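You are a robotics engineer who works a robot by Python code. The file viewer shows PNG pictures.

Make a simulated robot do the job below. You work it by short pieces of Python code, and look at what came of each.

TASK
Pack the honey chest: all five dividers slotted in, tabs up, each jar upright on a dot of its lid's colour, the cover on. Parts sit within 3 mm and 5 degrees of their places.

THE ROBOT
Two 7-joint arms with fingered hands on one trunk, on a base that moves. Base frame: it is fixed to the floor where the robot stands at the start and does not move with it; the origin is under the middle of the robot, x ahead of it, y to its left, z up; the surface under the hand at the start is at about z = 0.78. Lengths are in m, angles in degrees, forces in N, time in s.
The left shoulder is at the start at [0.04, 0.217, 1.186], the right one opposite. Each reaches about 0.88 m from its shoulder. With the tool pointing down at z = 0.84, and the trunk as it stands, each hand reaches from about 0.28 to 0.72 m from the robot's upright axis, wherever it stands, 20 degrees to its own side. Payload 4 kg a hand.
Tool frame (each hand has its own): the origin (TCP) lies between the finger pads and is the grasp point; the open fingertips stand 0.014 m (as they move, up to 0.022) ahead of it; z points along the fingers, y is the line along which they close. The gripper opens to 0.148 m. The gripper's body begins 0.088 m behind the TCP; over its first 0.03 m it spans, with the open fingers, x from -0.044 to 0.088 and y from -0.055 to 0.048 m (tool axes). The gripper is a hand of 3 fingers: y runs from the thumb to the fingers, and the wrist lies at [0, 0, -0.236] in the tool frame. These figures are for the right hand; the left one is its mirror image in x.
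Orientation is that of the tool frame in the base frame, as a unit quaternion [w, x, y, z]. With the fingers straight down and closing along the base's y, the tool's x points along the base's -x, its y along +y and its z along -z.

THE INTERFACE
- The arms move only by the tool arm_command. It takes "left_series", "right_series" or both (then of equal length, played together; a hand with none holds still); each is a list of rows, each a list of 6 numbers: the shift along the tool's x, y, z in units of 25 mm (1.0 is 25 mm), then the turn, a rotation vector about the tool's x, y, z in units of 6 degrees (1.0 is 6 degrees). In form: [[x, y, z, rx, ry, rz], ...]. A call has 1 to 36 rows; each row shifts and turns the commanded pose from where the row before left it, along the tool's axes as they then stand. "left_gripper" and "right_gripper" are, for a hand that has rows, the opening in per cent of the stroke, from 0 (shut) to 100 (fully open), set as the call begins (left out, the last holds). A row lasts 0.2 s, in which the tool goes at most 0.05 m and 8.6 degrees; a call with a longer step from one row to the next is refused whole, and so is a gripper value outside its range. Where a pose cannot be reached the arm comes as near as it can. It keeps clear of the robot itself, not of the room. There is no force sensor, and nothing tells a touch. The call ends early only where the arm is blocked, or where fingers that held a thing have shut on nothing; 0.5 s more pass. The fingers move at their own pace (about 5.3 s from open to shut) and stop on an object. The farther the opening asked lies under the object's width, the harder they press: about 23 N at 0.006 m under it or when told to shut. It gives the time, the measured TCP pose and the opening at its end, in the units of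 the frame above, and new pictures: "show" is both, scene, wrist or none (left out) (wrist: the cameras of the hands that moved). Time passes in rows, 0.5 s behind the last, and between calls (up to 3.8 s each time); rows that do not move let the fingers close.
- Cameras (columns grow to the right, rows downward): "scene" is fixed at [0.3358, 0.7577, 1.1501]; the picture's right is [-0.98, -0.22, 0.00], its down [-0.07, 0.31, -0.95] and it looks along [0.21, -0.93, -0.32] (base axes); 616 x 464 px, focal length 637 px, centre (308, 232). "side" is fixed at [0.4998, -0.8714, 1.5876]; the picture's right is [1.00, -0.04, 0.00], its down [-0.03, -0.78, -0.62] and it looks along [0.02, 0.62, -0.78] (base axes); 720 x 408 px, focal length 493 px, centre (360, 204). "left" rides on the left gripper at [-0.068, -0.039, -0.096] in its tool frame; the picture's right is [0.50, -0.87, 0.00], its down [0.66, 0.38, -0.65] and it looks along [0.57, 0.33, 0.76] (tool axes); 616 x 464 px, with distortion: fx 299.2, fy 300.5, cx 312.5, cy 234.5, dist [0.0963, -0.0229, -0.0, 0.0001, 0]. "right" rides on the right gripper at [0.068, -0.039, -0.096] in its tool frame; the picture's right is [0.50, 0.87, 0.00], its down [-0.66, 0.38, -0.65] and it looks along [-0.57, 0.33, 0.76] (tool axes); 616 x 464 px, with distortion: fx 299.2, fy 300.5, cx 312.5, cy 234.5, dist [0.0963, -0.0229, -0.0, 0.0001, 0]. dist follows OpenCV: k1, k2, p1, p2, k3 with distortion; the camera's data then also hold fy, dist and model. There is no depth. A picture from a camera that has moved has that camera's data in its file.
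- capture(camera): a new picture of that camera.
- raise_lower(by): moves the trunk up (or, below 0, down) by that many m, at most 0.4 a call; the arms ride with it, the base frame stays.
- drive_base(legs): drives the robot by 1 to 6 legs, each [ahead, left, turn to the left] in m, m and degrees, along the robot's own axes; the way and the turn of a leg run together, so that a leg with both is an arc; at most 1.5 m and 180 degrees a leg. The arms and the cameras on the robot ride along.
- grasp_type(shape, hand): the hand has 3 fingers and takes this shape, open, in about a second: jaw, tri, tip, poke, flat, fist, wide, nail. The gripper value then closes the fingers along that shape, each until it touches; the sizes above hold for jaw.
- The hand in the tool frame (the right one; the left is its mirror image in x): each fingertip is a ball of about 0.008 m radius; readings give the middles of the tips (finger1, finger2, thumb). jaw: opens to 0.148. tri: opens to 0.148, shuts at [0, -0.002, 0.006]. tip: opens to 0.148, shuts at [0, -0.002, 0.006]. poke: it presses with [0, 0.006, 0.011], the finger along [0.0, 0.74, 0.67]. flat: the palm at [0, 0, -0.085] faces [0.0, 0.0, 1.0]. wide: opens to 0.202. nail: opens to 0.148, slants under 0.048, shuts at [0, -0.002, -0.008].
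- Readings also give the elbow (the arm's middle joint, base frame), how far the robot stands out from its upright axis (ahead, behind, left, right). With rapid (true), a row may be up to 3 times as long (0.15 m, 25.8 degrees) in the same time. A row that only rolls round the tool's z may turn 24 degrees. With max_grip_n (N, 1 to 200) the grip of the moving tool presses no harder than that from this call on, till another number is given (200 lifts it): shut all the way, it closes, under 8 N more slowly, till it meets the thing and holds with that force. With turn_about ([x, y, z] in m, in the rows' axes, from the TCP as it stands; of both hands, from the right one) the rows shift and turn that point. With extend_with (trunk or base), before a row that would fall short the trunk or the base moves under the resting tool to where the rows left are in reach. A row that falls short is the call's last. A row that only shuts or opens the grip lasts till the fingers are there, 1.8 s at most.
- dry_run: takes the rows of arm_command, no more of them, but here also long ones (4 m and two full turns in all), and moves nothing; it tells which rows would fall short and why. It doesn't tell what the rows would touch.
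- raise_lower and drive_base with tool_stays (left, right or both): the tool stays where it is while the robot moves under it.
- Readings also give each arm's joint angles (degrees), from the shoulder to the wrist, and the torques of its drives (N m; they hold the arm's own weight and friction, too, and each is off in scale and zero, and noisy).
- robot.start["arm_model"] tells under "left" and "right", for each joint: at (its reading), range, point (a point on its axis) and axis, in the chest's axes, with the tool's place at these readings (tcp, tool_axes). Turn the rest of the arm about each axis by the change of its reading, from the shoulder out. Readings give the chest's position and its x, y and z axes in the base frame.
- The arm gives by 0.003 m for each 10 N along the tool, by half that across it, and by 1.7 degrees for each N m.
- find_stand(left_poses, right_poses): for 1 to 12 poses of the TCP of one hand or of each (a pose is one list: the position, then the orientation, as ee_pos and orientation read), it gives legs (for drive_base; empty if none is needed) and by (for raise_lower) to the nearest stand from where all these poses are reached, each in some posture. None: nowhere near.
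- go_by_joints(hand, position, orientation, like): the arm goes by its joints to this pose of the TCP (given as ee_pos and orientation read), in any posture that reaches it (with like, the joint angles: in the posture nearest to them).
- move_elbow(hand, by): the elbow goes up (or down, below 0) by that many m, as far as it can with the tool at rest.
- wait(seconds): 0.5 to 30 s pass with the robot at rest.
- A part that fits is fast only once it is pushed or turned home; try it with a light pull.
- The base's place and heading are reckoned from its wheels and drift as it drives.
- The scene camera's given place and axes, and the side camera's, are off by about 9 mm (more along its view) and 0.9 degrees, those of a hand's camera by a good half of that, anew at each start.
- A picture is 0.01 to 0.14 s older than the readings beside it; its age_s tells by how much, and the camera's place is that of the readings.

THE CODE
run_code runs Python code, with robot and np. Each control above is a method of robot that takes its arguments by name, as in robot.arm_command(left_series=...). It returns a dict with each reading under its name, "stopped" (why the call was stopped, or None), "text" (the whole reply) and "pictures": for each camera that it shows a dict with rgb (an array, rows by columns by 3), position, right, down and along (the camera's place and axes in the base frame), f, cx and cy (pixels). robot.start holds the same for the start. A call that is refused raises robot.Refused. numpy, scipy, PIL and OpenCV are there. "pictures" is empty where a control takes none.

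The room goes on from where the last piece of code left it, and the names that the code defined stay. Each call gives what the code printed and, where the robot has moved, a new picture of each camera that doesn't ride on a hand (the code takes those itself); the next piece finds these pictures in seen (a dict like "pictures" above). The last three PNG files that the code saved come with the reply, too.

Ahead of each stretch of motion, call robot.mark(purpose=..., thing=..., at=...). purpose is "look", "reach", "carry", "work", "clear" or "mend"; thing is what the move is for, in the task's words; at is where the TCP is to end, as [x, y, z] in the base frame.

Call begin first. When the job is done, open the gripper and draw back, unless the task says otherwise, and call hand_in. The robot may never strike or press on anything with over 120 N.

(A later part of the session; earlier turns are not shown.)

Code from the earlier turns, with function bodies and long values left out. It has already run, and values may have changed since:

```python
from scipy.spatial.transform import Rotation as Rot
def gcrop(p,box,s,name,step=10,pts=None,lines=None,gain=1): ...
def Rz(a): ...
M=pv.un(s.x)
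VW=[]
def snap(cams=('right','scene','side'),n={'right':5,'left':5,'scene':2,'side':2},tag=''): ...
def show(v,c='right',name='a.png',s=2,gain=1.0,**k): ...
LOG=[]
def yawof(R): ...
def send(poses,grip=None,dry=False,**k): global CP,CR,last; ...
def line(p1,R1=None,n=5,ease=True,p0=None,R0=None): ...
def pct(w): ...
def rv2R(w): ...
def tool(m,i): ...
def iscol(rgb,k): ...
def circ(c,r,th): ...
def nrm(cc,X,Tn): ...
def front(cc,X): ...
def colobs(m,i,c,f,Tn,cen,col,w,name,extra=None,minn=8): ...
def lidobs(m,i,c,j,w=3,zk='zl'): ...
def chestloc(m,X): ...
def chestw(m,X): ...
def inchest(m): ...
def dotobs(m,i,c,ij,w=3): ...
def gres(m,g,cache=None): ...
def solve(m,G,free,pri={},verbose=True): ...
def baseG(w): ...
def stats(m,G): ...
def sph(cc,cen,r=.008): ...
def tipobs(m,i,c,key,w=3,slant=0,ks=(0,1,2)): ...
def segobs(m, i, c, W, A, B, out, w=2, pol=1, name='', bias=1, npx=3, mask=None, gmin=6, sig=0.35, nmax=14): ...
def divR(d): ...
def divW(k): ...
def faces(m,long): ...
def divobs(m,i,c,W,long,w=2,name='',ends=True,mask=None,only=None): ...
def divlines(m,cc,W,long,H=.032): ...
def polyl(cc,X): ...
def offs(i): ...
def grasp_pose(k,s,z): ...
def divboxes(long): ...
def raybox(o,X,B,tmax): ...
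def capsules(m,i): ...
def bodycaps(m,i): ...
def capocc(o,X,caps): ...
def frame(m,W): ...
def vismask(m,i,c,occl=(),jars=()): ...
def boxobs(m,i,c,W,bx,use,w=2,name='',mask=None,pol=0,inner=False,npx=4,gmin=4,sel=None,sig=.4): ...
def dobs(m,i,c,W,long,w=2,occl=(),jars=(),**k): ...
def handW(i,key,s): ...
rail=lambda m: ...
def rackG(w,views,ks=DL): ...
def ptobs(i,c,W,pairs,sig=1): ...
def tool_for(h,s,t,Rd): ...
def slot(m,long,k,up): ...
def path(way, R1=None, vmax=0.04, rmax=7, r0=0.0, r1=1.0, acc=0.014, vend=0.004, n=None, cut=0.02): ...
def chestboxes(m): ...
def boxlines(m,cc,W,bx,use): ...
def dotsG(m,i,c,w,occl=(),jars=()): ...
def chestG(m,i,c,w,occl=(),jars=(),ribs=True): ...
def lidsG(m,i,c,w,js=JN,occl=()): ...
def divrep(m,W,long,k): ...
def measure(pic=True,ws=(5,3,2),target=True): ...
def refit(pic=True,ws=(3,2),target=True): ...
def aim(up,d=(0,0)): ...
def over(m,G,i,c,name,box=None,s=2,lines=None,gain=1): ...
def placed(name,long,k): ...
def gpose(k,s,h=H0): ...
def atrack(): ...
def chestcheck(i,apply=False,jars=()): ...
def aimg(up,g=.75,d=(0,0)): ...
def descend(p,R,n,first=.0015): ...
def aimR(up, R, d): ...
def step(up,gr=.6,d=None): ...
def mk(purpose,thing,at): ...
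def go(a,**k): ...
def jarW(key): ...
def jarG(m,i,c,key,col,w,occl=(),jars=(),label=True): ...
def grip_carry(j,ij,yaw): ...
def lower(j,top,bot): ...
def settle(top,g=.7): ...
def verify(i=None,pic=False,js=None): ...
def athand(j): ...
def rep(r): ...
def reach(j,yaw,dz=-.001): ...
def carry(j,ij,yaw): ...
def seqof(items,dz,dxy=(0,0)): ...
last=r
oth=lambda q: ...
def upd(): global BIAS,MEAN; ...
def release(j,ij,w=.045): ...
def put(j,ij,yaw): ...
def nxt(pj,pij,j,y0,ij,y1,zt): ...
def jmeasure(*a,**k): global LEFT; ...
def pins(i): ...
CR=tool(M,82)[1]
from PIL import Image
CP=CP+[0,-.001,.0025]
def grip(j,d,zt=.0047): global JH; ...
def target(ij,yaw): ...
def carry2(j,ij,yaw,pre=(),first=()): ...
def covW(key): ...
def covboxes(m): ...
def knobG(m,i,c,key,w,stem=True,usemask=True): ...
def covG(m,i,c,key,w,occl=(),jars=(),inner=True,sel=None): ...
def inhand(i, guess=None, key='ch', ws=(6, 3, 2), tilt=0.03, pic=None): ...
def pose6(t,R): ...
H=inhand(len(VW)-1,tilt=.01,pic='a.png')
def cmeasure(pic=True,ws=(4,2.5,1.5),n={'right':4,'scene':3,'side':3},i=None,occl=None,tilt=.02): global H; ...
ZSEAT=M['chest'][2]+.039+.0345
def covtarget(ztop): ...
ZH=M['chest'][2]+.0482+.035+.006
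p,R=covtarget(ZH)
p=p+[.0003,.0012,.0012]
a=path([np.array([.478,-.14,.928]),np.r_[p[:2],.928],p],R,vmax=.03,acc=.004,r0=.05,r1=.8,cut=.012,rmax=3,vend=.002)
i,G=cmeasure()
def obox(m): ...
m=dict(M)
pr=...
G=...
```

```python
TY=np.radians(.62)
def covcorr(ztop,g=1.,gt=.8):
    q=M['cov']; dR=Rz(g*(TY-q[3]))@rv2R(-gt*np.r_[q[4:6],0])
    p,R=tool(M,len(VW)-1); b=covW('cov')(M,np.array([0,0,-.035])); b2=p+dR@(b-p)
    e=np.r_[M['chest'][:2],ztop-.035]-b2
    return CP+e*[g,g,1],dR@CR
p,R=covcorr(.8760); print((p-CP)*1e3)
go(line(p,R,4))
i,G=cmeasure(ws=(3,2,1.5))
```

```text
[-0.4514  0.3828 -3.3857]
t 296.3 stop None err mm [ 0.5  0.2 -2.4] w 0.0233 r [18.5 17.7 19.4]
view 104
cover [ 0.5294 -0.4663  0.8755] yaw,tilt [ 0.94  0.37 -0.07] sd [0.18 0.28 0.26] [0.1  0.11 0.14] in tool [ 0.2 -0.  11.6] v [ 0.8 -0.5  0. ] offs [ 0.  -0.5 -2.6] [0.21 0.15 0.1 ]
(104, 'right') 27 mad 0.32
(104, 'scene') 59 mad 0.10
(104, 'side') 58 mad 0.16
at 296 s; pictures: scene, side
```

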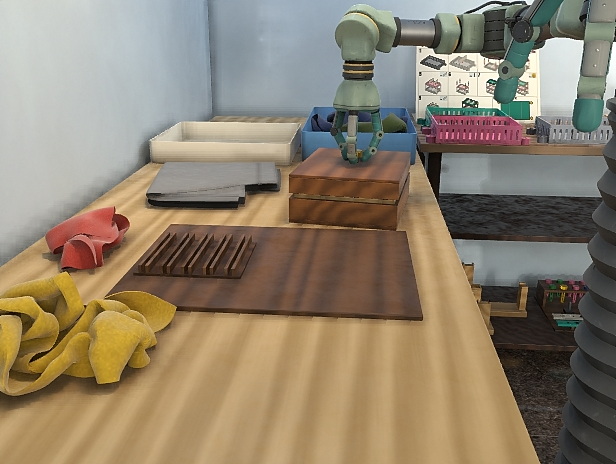

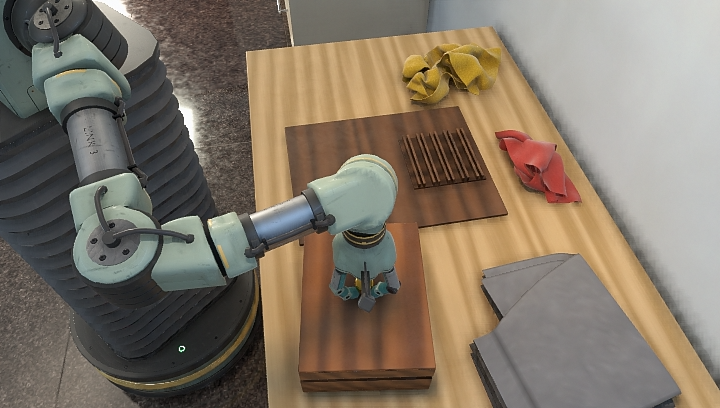

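```python
p,R=covcorr(.8697,g=.7,gt=.7); print((p-CP)*1e3)
z0=CP[2]
go([(np.r_[p[:2],z0+(p[2]-z0)*s],R) for s in (.04,.15,.4,.7,1)])
i,G=cmeasure(ws=(4,2,1.5))
over(M,G,i,'scene','a.png',(270,135,430,235),7); over(M,G,i,'side','b.png',(285,210,450,405),5); print([l[2]['right_joint torques'] for l in LOG[-3:]])
```

```text
[-0.13   -0.4709 -5.7986]
t 297.5 stop None err mm [-0.2 -1.4 -1.8] w 0.0233 r [18.5 17.7 19.4]
view 105
cover [ 0.5293 -0.4672  0.8703] yaw,tilt [0.87 0.48 0.22] sd [0.19 0.31 0.29] [0.1  0.1  0.12] in tool [ 0.   0.2 12. ] v [ 0.4 -0.1 -0.2] offs [ 0.2 -1.1 -1.6] [0.47 0.14 0.27]
(105, 'right') 30 mad 0.31
(105, 'scene') 53 mad 0.18
(105, 'side') 58 mad 0.18
[[-3.41, -6.95, 7.62, 1.85, -0.06, -0.11, 0.02], [-2.78, -7.61, 7.38, 1.95, -0.07, -0.18, 0.09], [-2.71, -7.36, 7.04, 2.08, -0.07, -0.21, 0.1]]
at 298 s; pictures: scene, side, a.png, b.png
```

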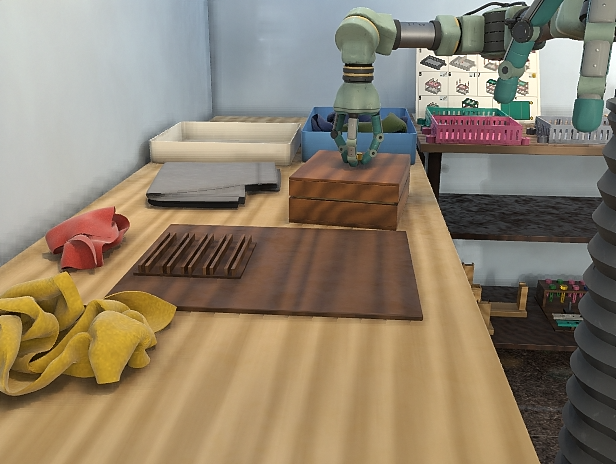

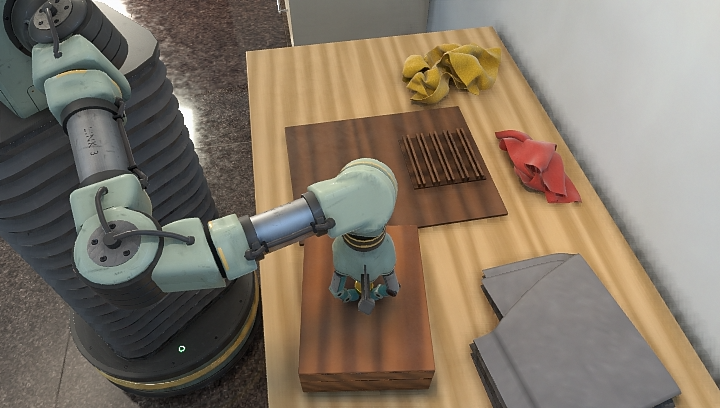

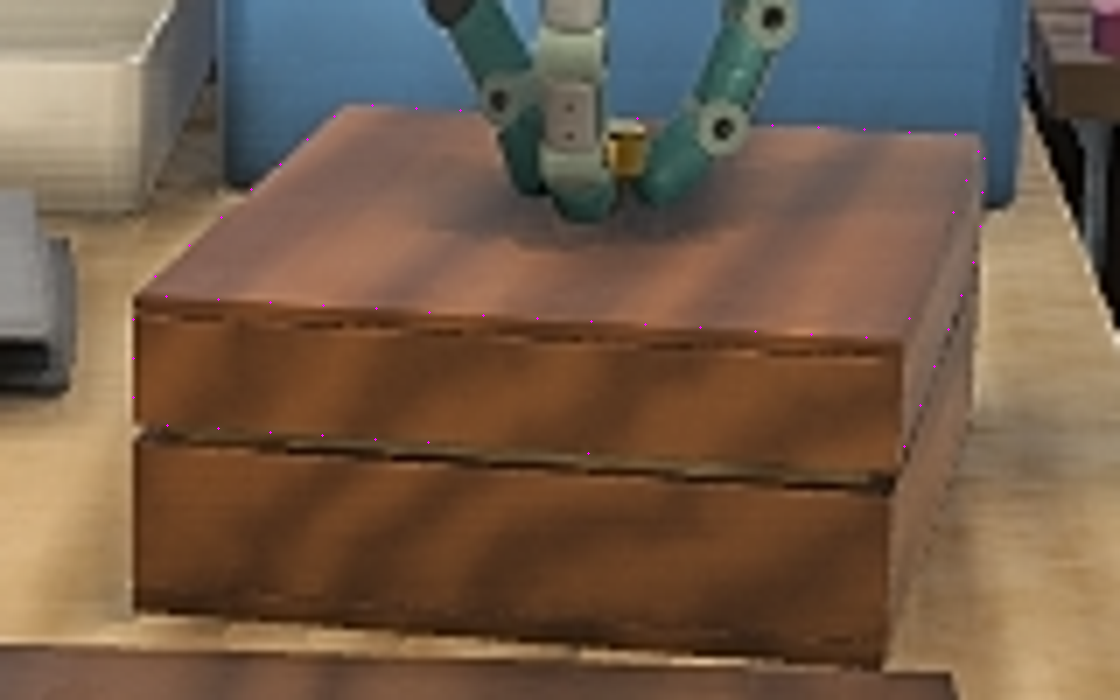

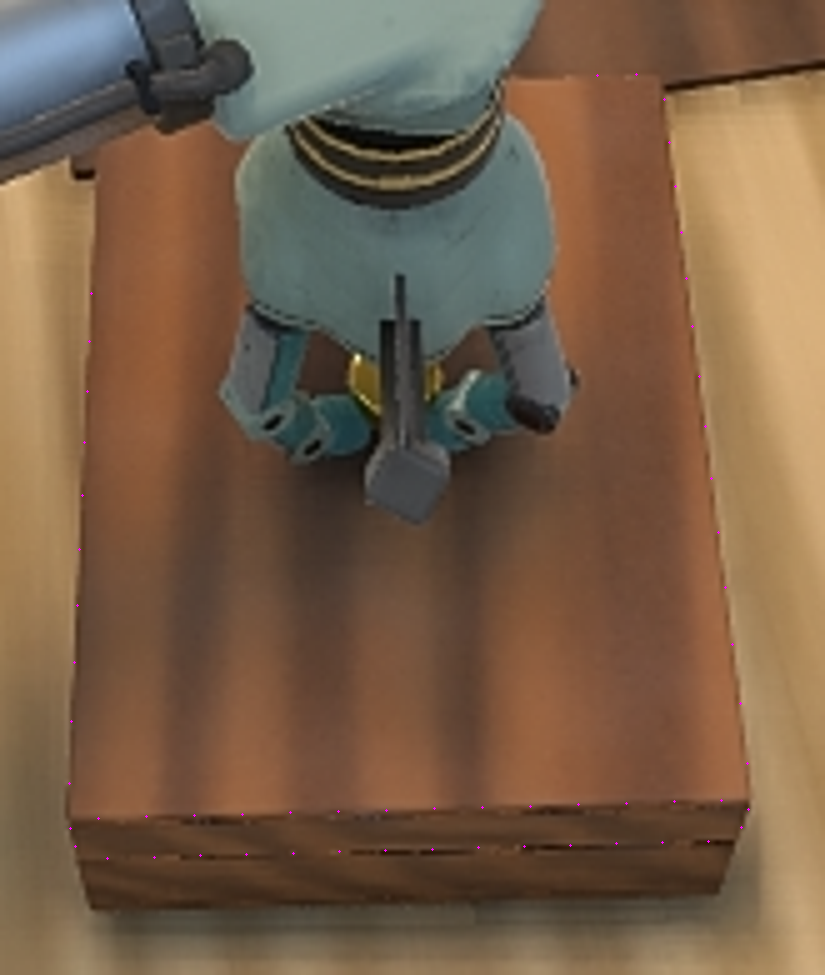

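```python
p,R=covcorr(.8647-.0025,g=.6,gt=.7); print((p-CP)*1e3)
mk('work','cover',p)
z0=CP[2]
go([(np.r_[p[:2],z0+(p[2]-z0)*s],R) for s in (.15,.4,.65,.85,1)])
i,G=cmeasure(ws=(4,2,1.5))
over(M,G,i,'scene','a.png',(270,135,430,235),7); over(M,G,i,'side','b.png',(285,210,450,405),5); print([l[2]['right_joint torques'] for l in LOG[-3:]])
```

```text
[-0.0651  0.1267 -8.1427]
t 299.1 stop None err mm [1.3 0.4 3.2] w 0.0238 r [18.5 17.7 19.4]
view 106
cover [ 0.5299 -0.4662  0.8664] yaw,tilt [ 0.31  0.04 -0.11] sd [0.19 0.33 0.28] [0.11 0.11 0.12] in tool [-0.3  0.1 12.2] v [ 0.  -0.9 -0.5] offs [ 0.6 -0.4  2.8] [ 0.19 -0.14 -0.04]
(106, 'right') 28 mad 0.27
(106, 'scene') 58 mad 0.34
(106, 'side') 57 mad 0.16
[[-2.78, -7.61, 7.38, 1.95, -0.07, -0.18, 0.09], [-2.71, -7.36, 7.04, 2.08, -0.07, -0.21, 0.1], [-3.79, -5.92, 5.1, 1.8, 0.05, -0.23, 0.08]]
at 299 s; pictures: scene, side, a.png, b.png
```

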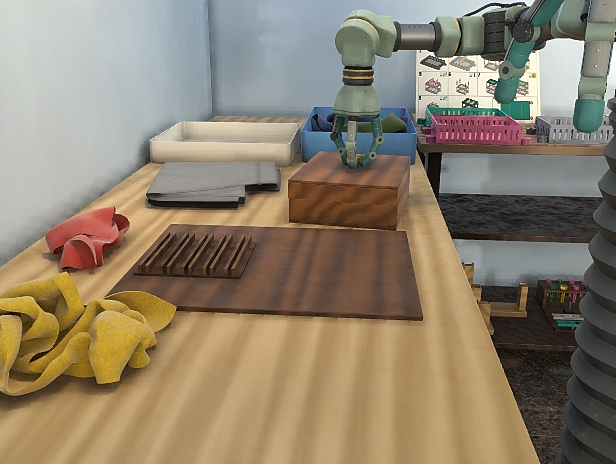

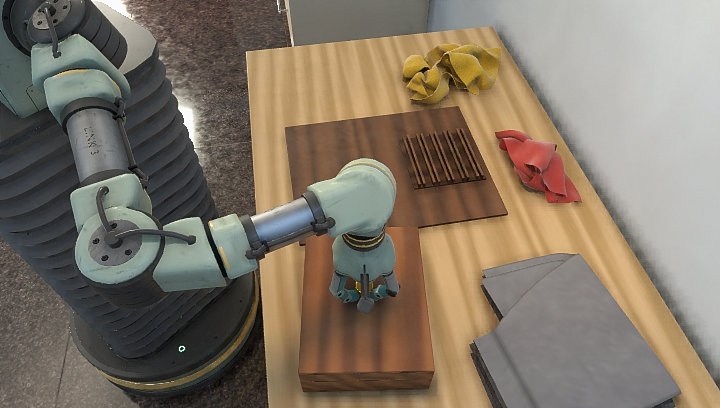

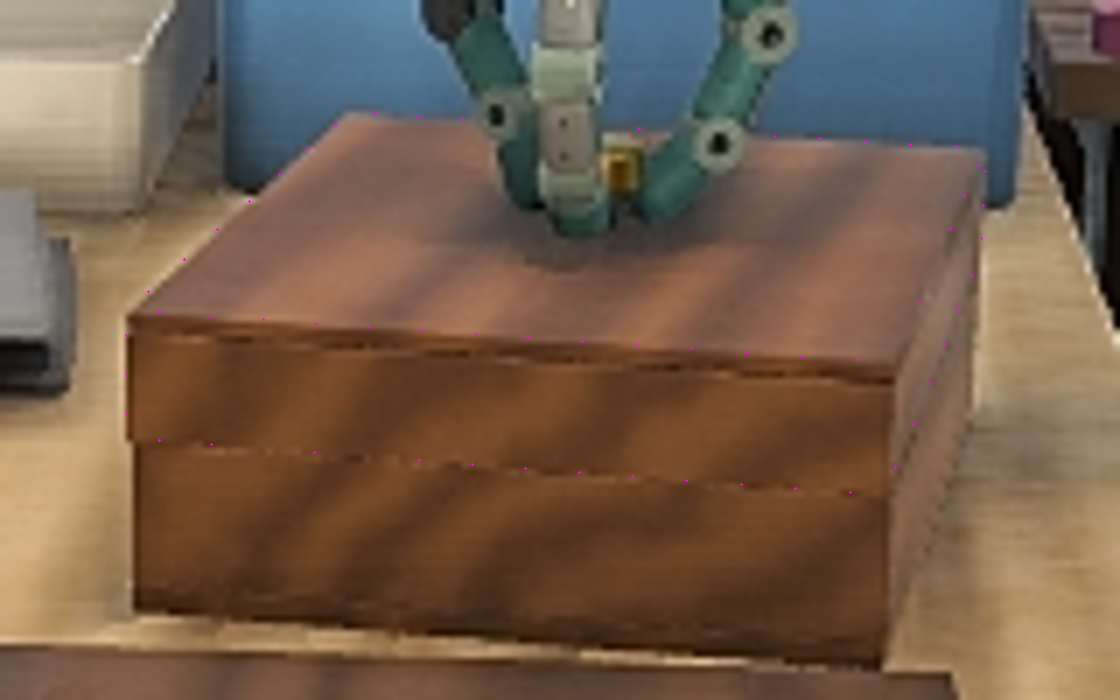

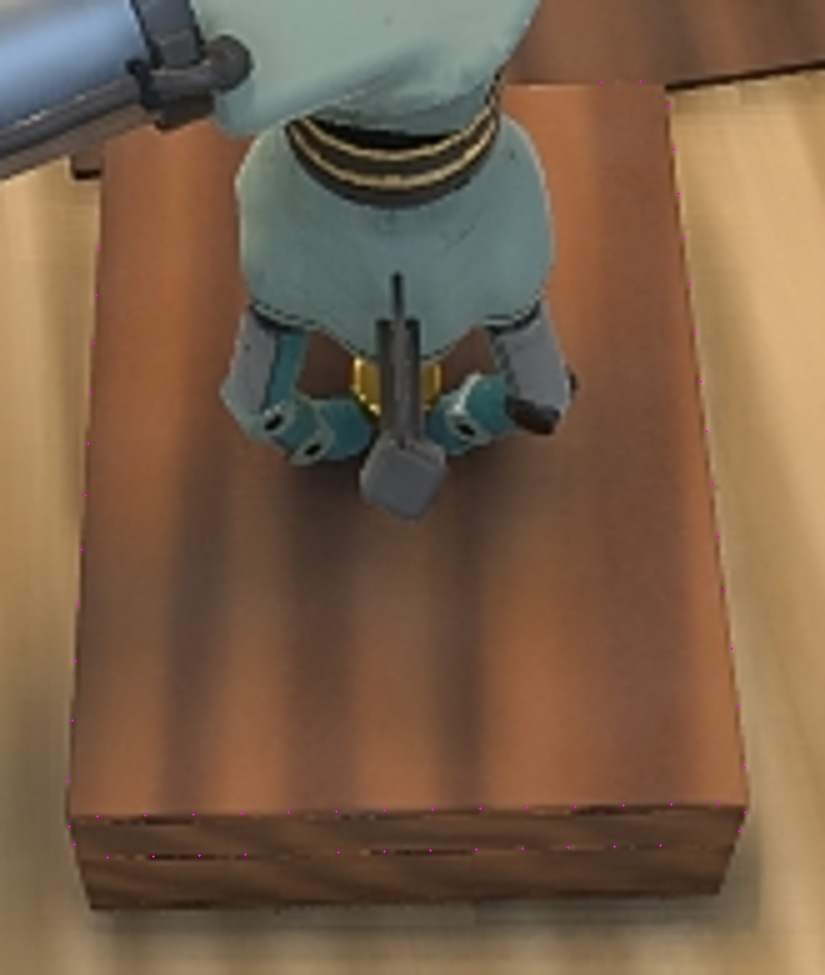

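```python
v=snap(('scene','side','right'),n={'scene':8,'side':8,'right':1})
gcrop(v['scene'],(282,172,342,228),18,'a.png',0,gain=1.3)
gcrop(v['scene'],(365,152,420,234),13,'b.png',0,gain=1.3)
gcrop(v['side'],(292,362,442,400),9,'c.png',0,gain=1.3)
```

```text
view 107
at 299 s; pictures: a.png, b.png, c.png
```

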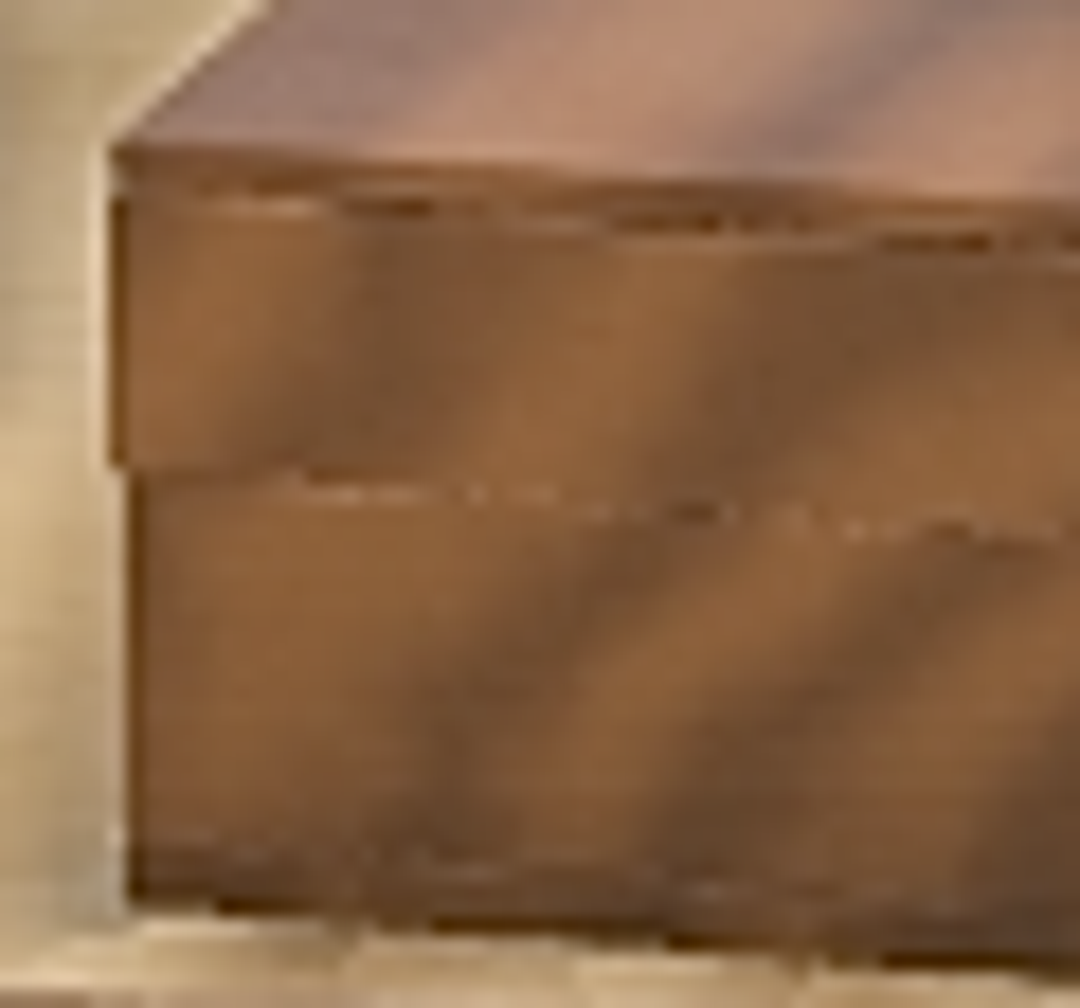

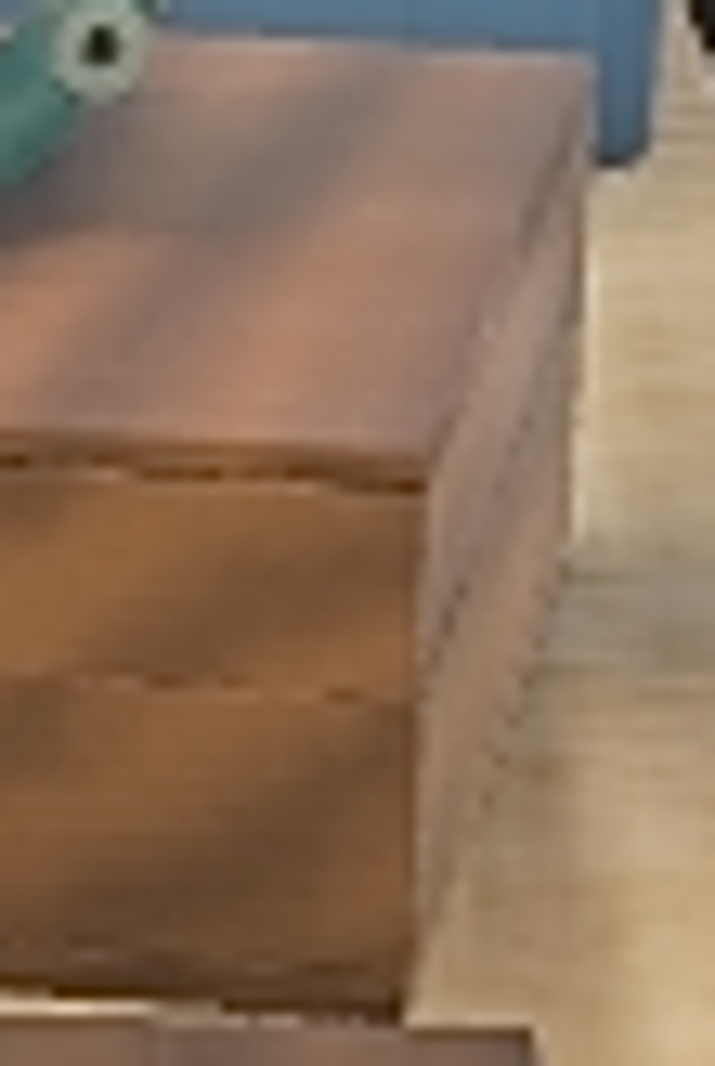

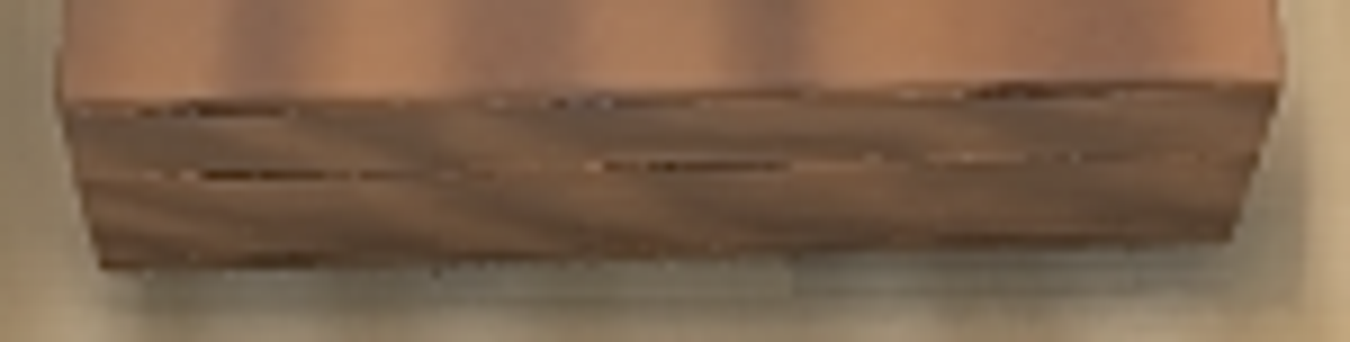

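```python
endp=np.array([.43,-.45,1.05])
mk('clear','cover',endp)
r=send([(CP+[0,0,z],CR) for z in (.002,.0035,.0045)],grip=pct(.052))
print(r['right_fingertips'])
assert r['right_width']>.042
a=path([np.r_[CP[:2],.95],endp],CR,vmax=.035,acc=.008,cut=.02)
go(a,grip=100)
v=snap(n={'right':3,'scene':5,'side':5}); i=len(VW)-1; show(v,'right','a.png',1.5)
```

```text
t 300.2 stop None err mm [ 0.6  0.7 -1.8] w 0.0585 r [35.5 35.7 37.5]
[[0.0311, 0.0172, 0.006], [-0.0307, 0.0183, 0.0047], [-0.0001, -0.0375, 0.006]]
t 302.8 stop None err mm [-0.3  0.5 -2.6] w 0.1473 r [82.6 82.2 82. ]
view 108
at 303 s; pictures: scene, side, a.png
```

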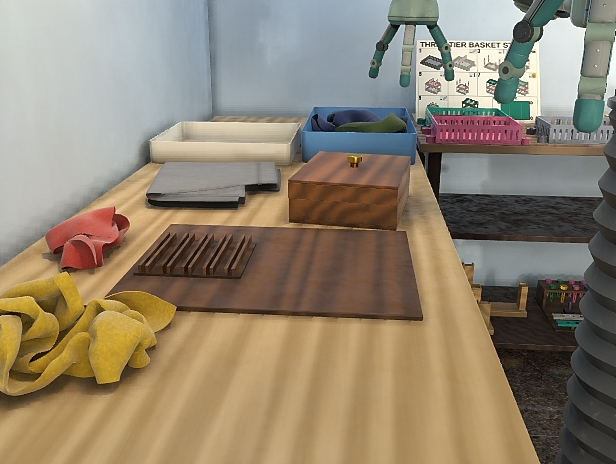

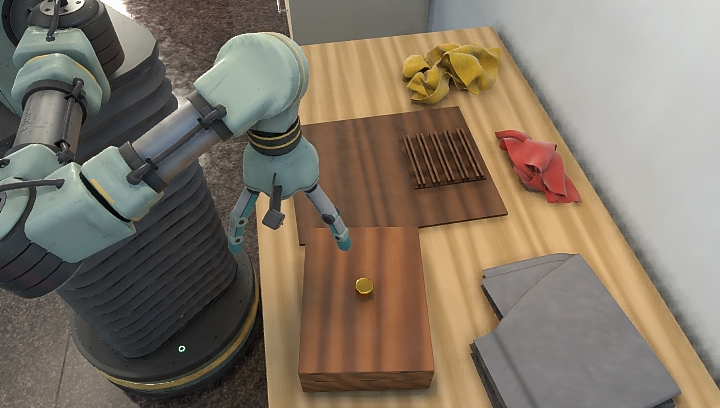

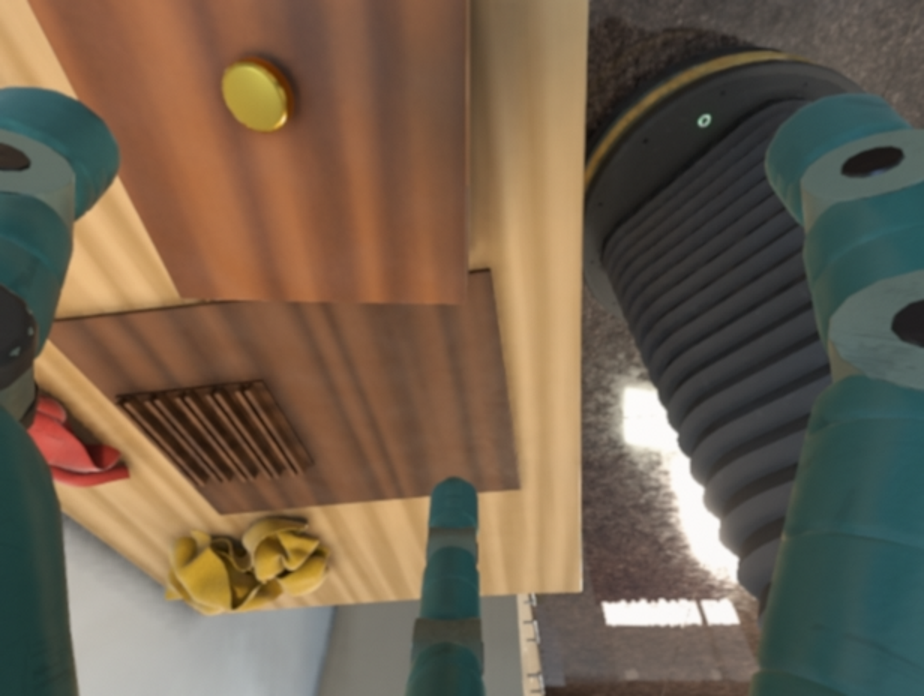

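```python
m=dict(M); m['cov']=M['cov'].copy(); m[f'v{i}']=np.zeros(6)
pr={'cov':(m['cov'].copy(),np.array([.003,.003,.003,.02,.02,.02]))}
for w in (2.5,1.5,1.2):
    G=sum([covG(m,i,c,'cov',w,sel=lambda k,N:N[2]>=0)+knobG(m,i,c,'cov',w) for c in ('right','scene','side')],[])
    solve(m,G,['cov',f'v{i}'],pr,verbose=False)
print('cover off chest mm',((m['cov'][:2]-M['chest'][:2])*1e3).round(1),'top z',m['cov'][2],'yaw diff',np.degrees(m['cov'][3]-M['chest'][3]).round(2),'tilt',np.degrees(m['cov'][4:]).round(2))
rows=[]
for c in ('scene','side'):
    A=np.asarray(robot.start['pictures'][c]['rgb'],float); B=np.asarray(v[c]['rgb'],float)
    Image.fromarray(np.concatenate([A,B],1).clip(0,255).astype(np.uint8)).save(c+'_cmp.png')
```

```text
cover off chest mm [0.6 0.6] top z 0.8663292384984869 yaw diff -0.16 tilt [-0.09  0.17]
at 303 s; pictures: scene_cmp.png, side_cmp.png
```

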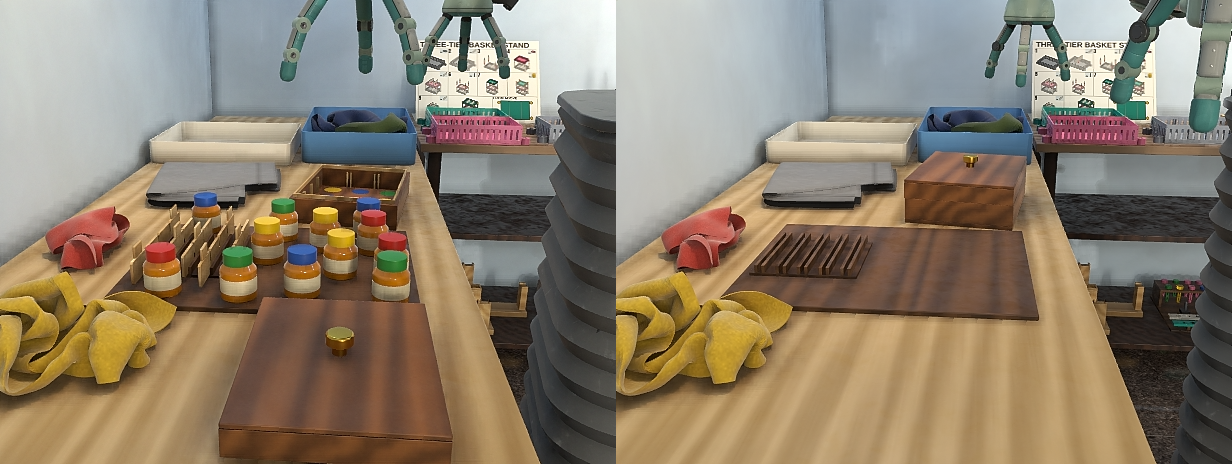

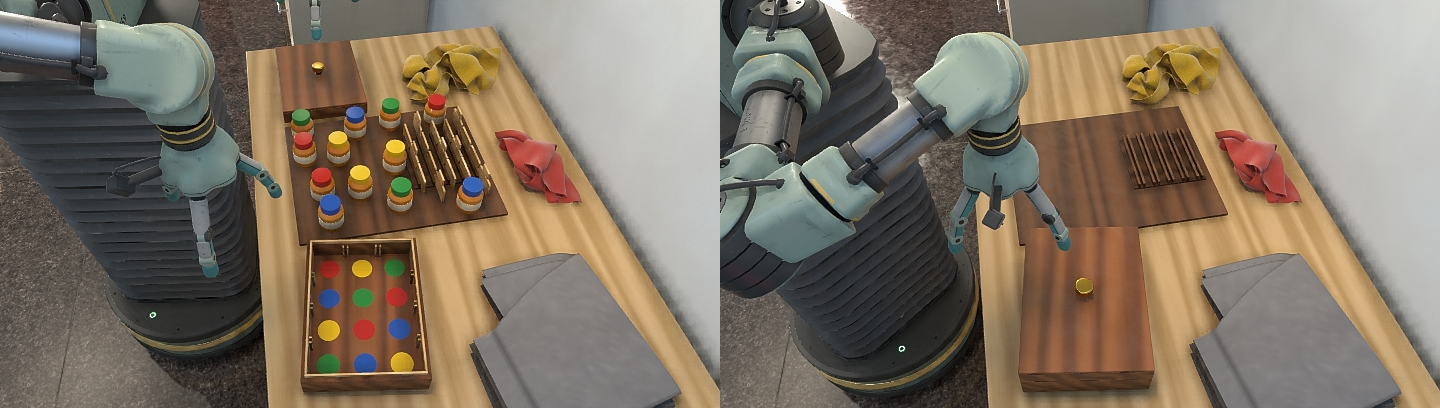

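Request:
hand_in()

```text
Handed in.
```

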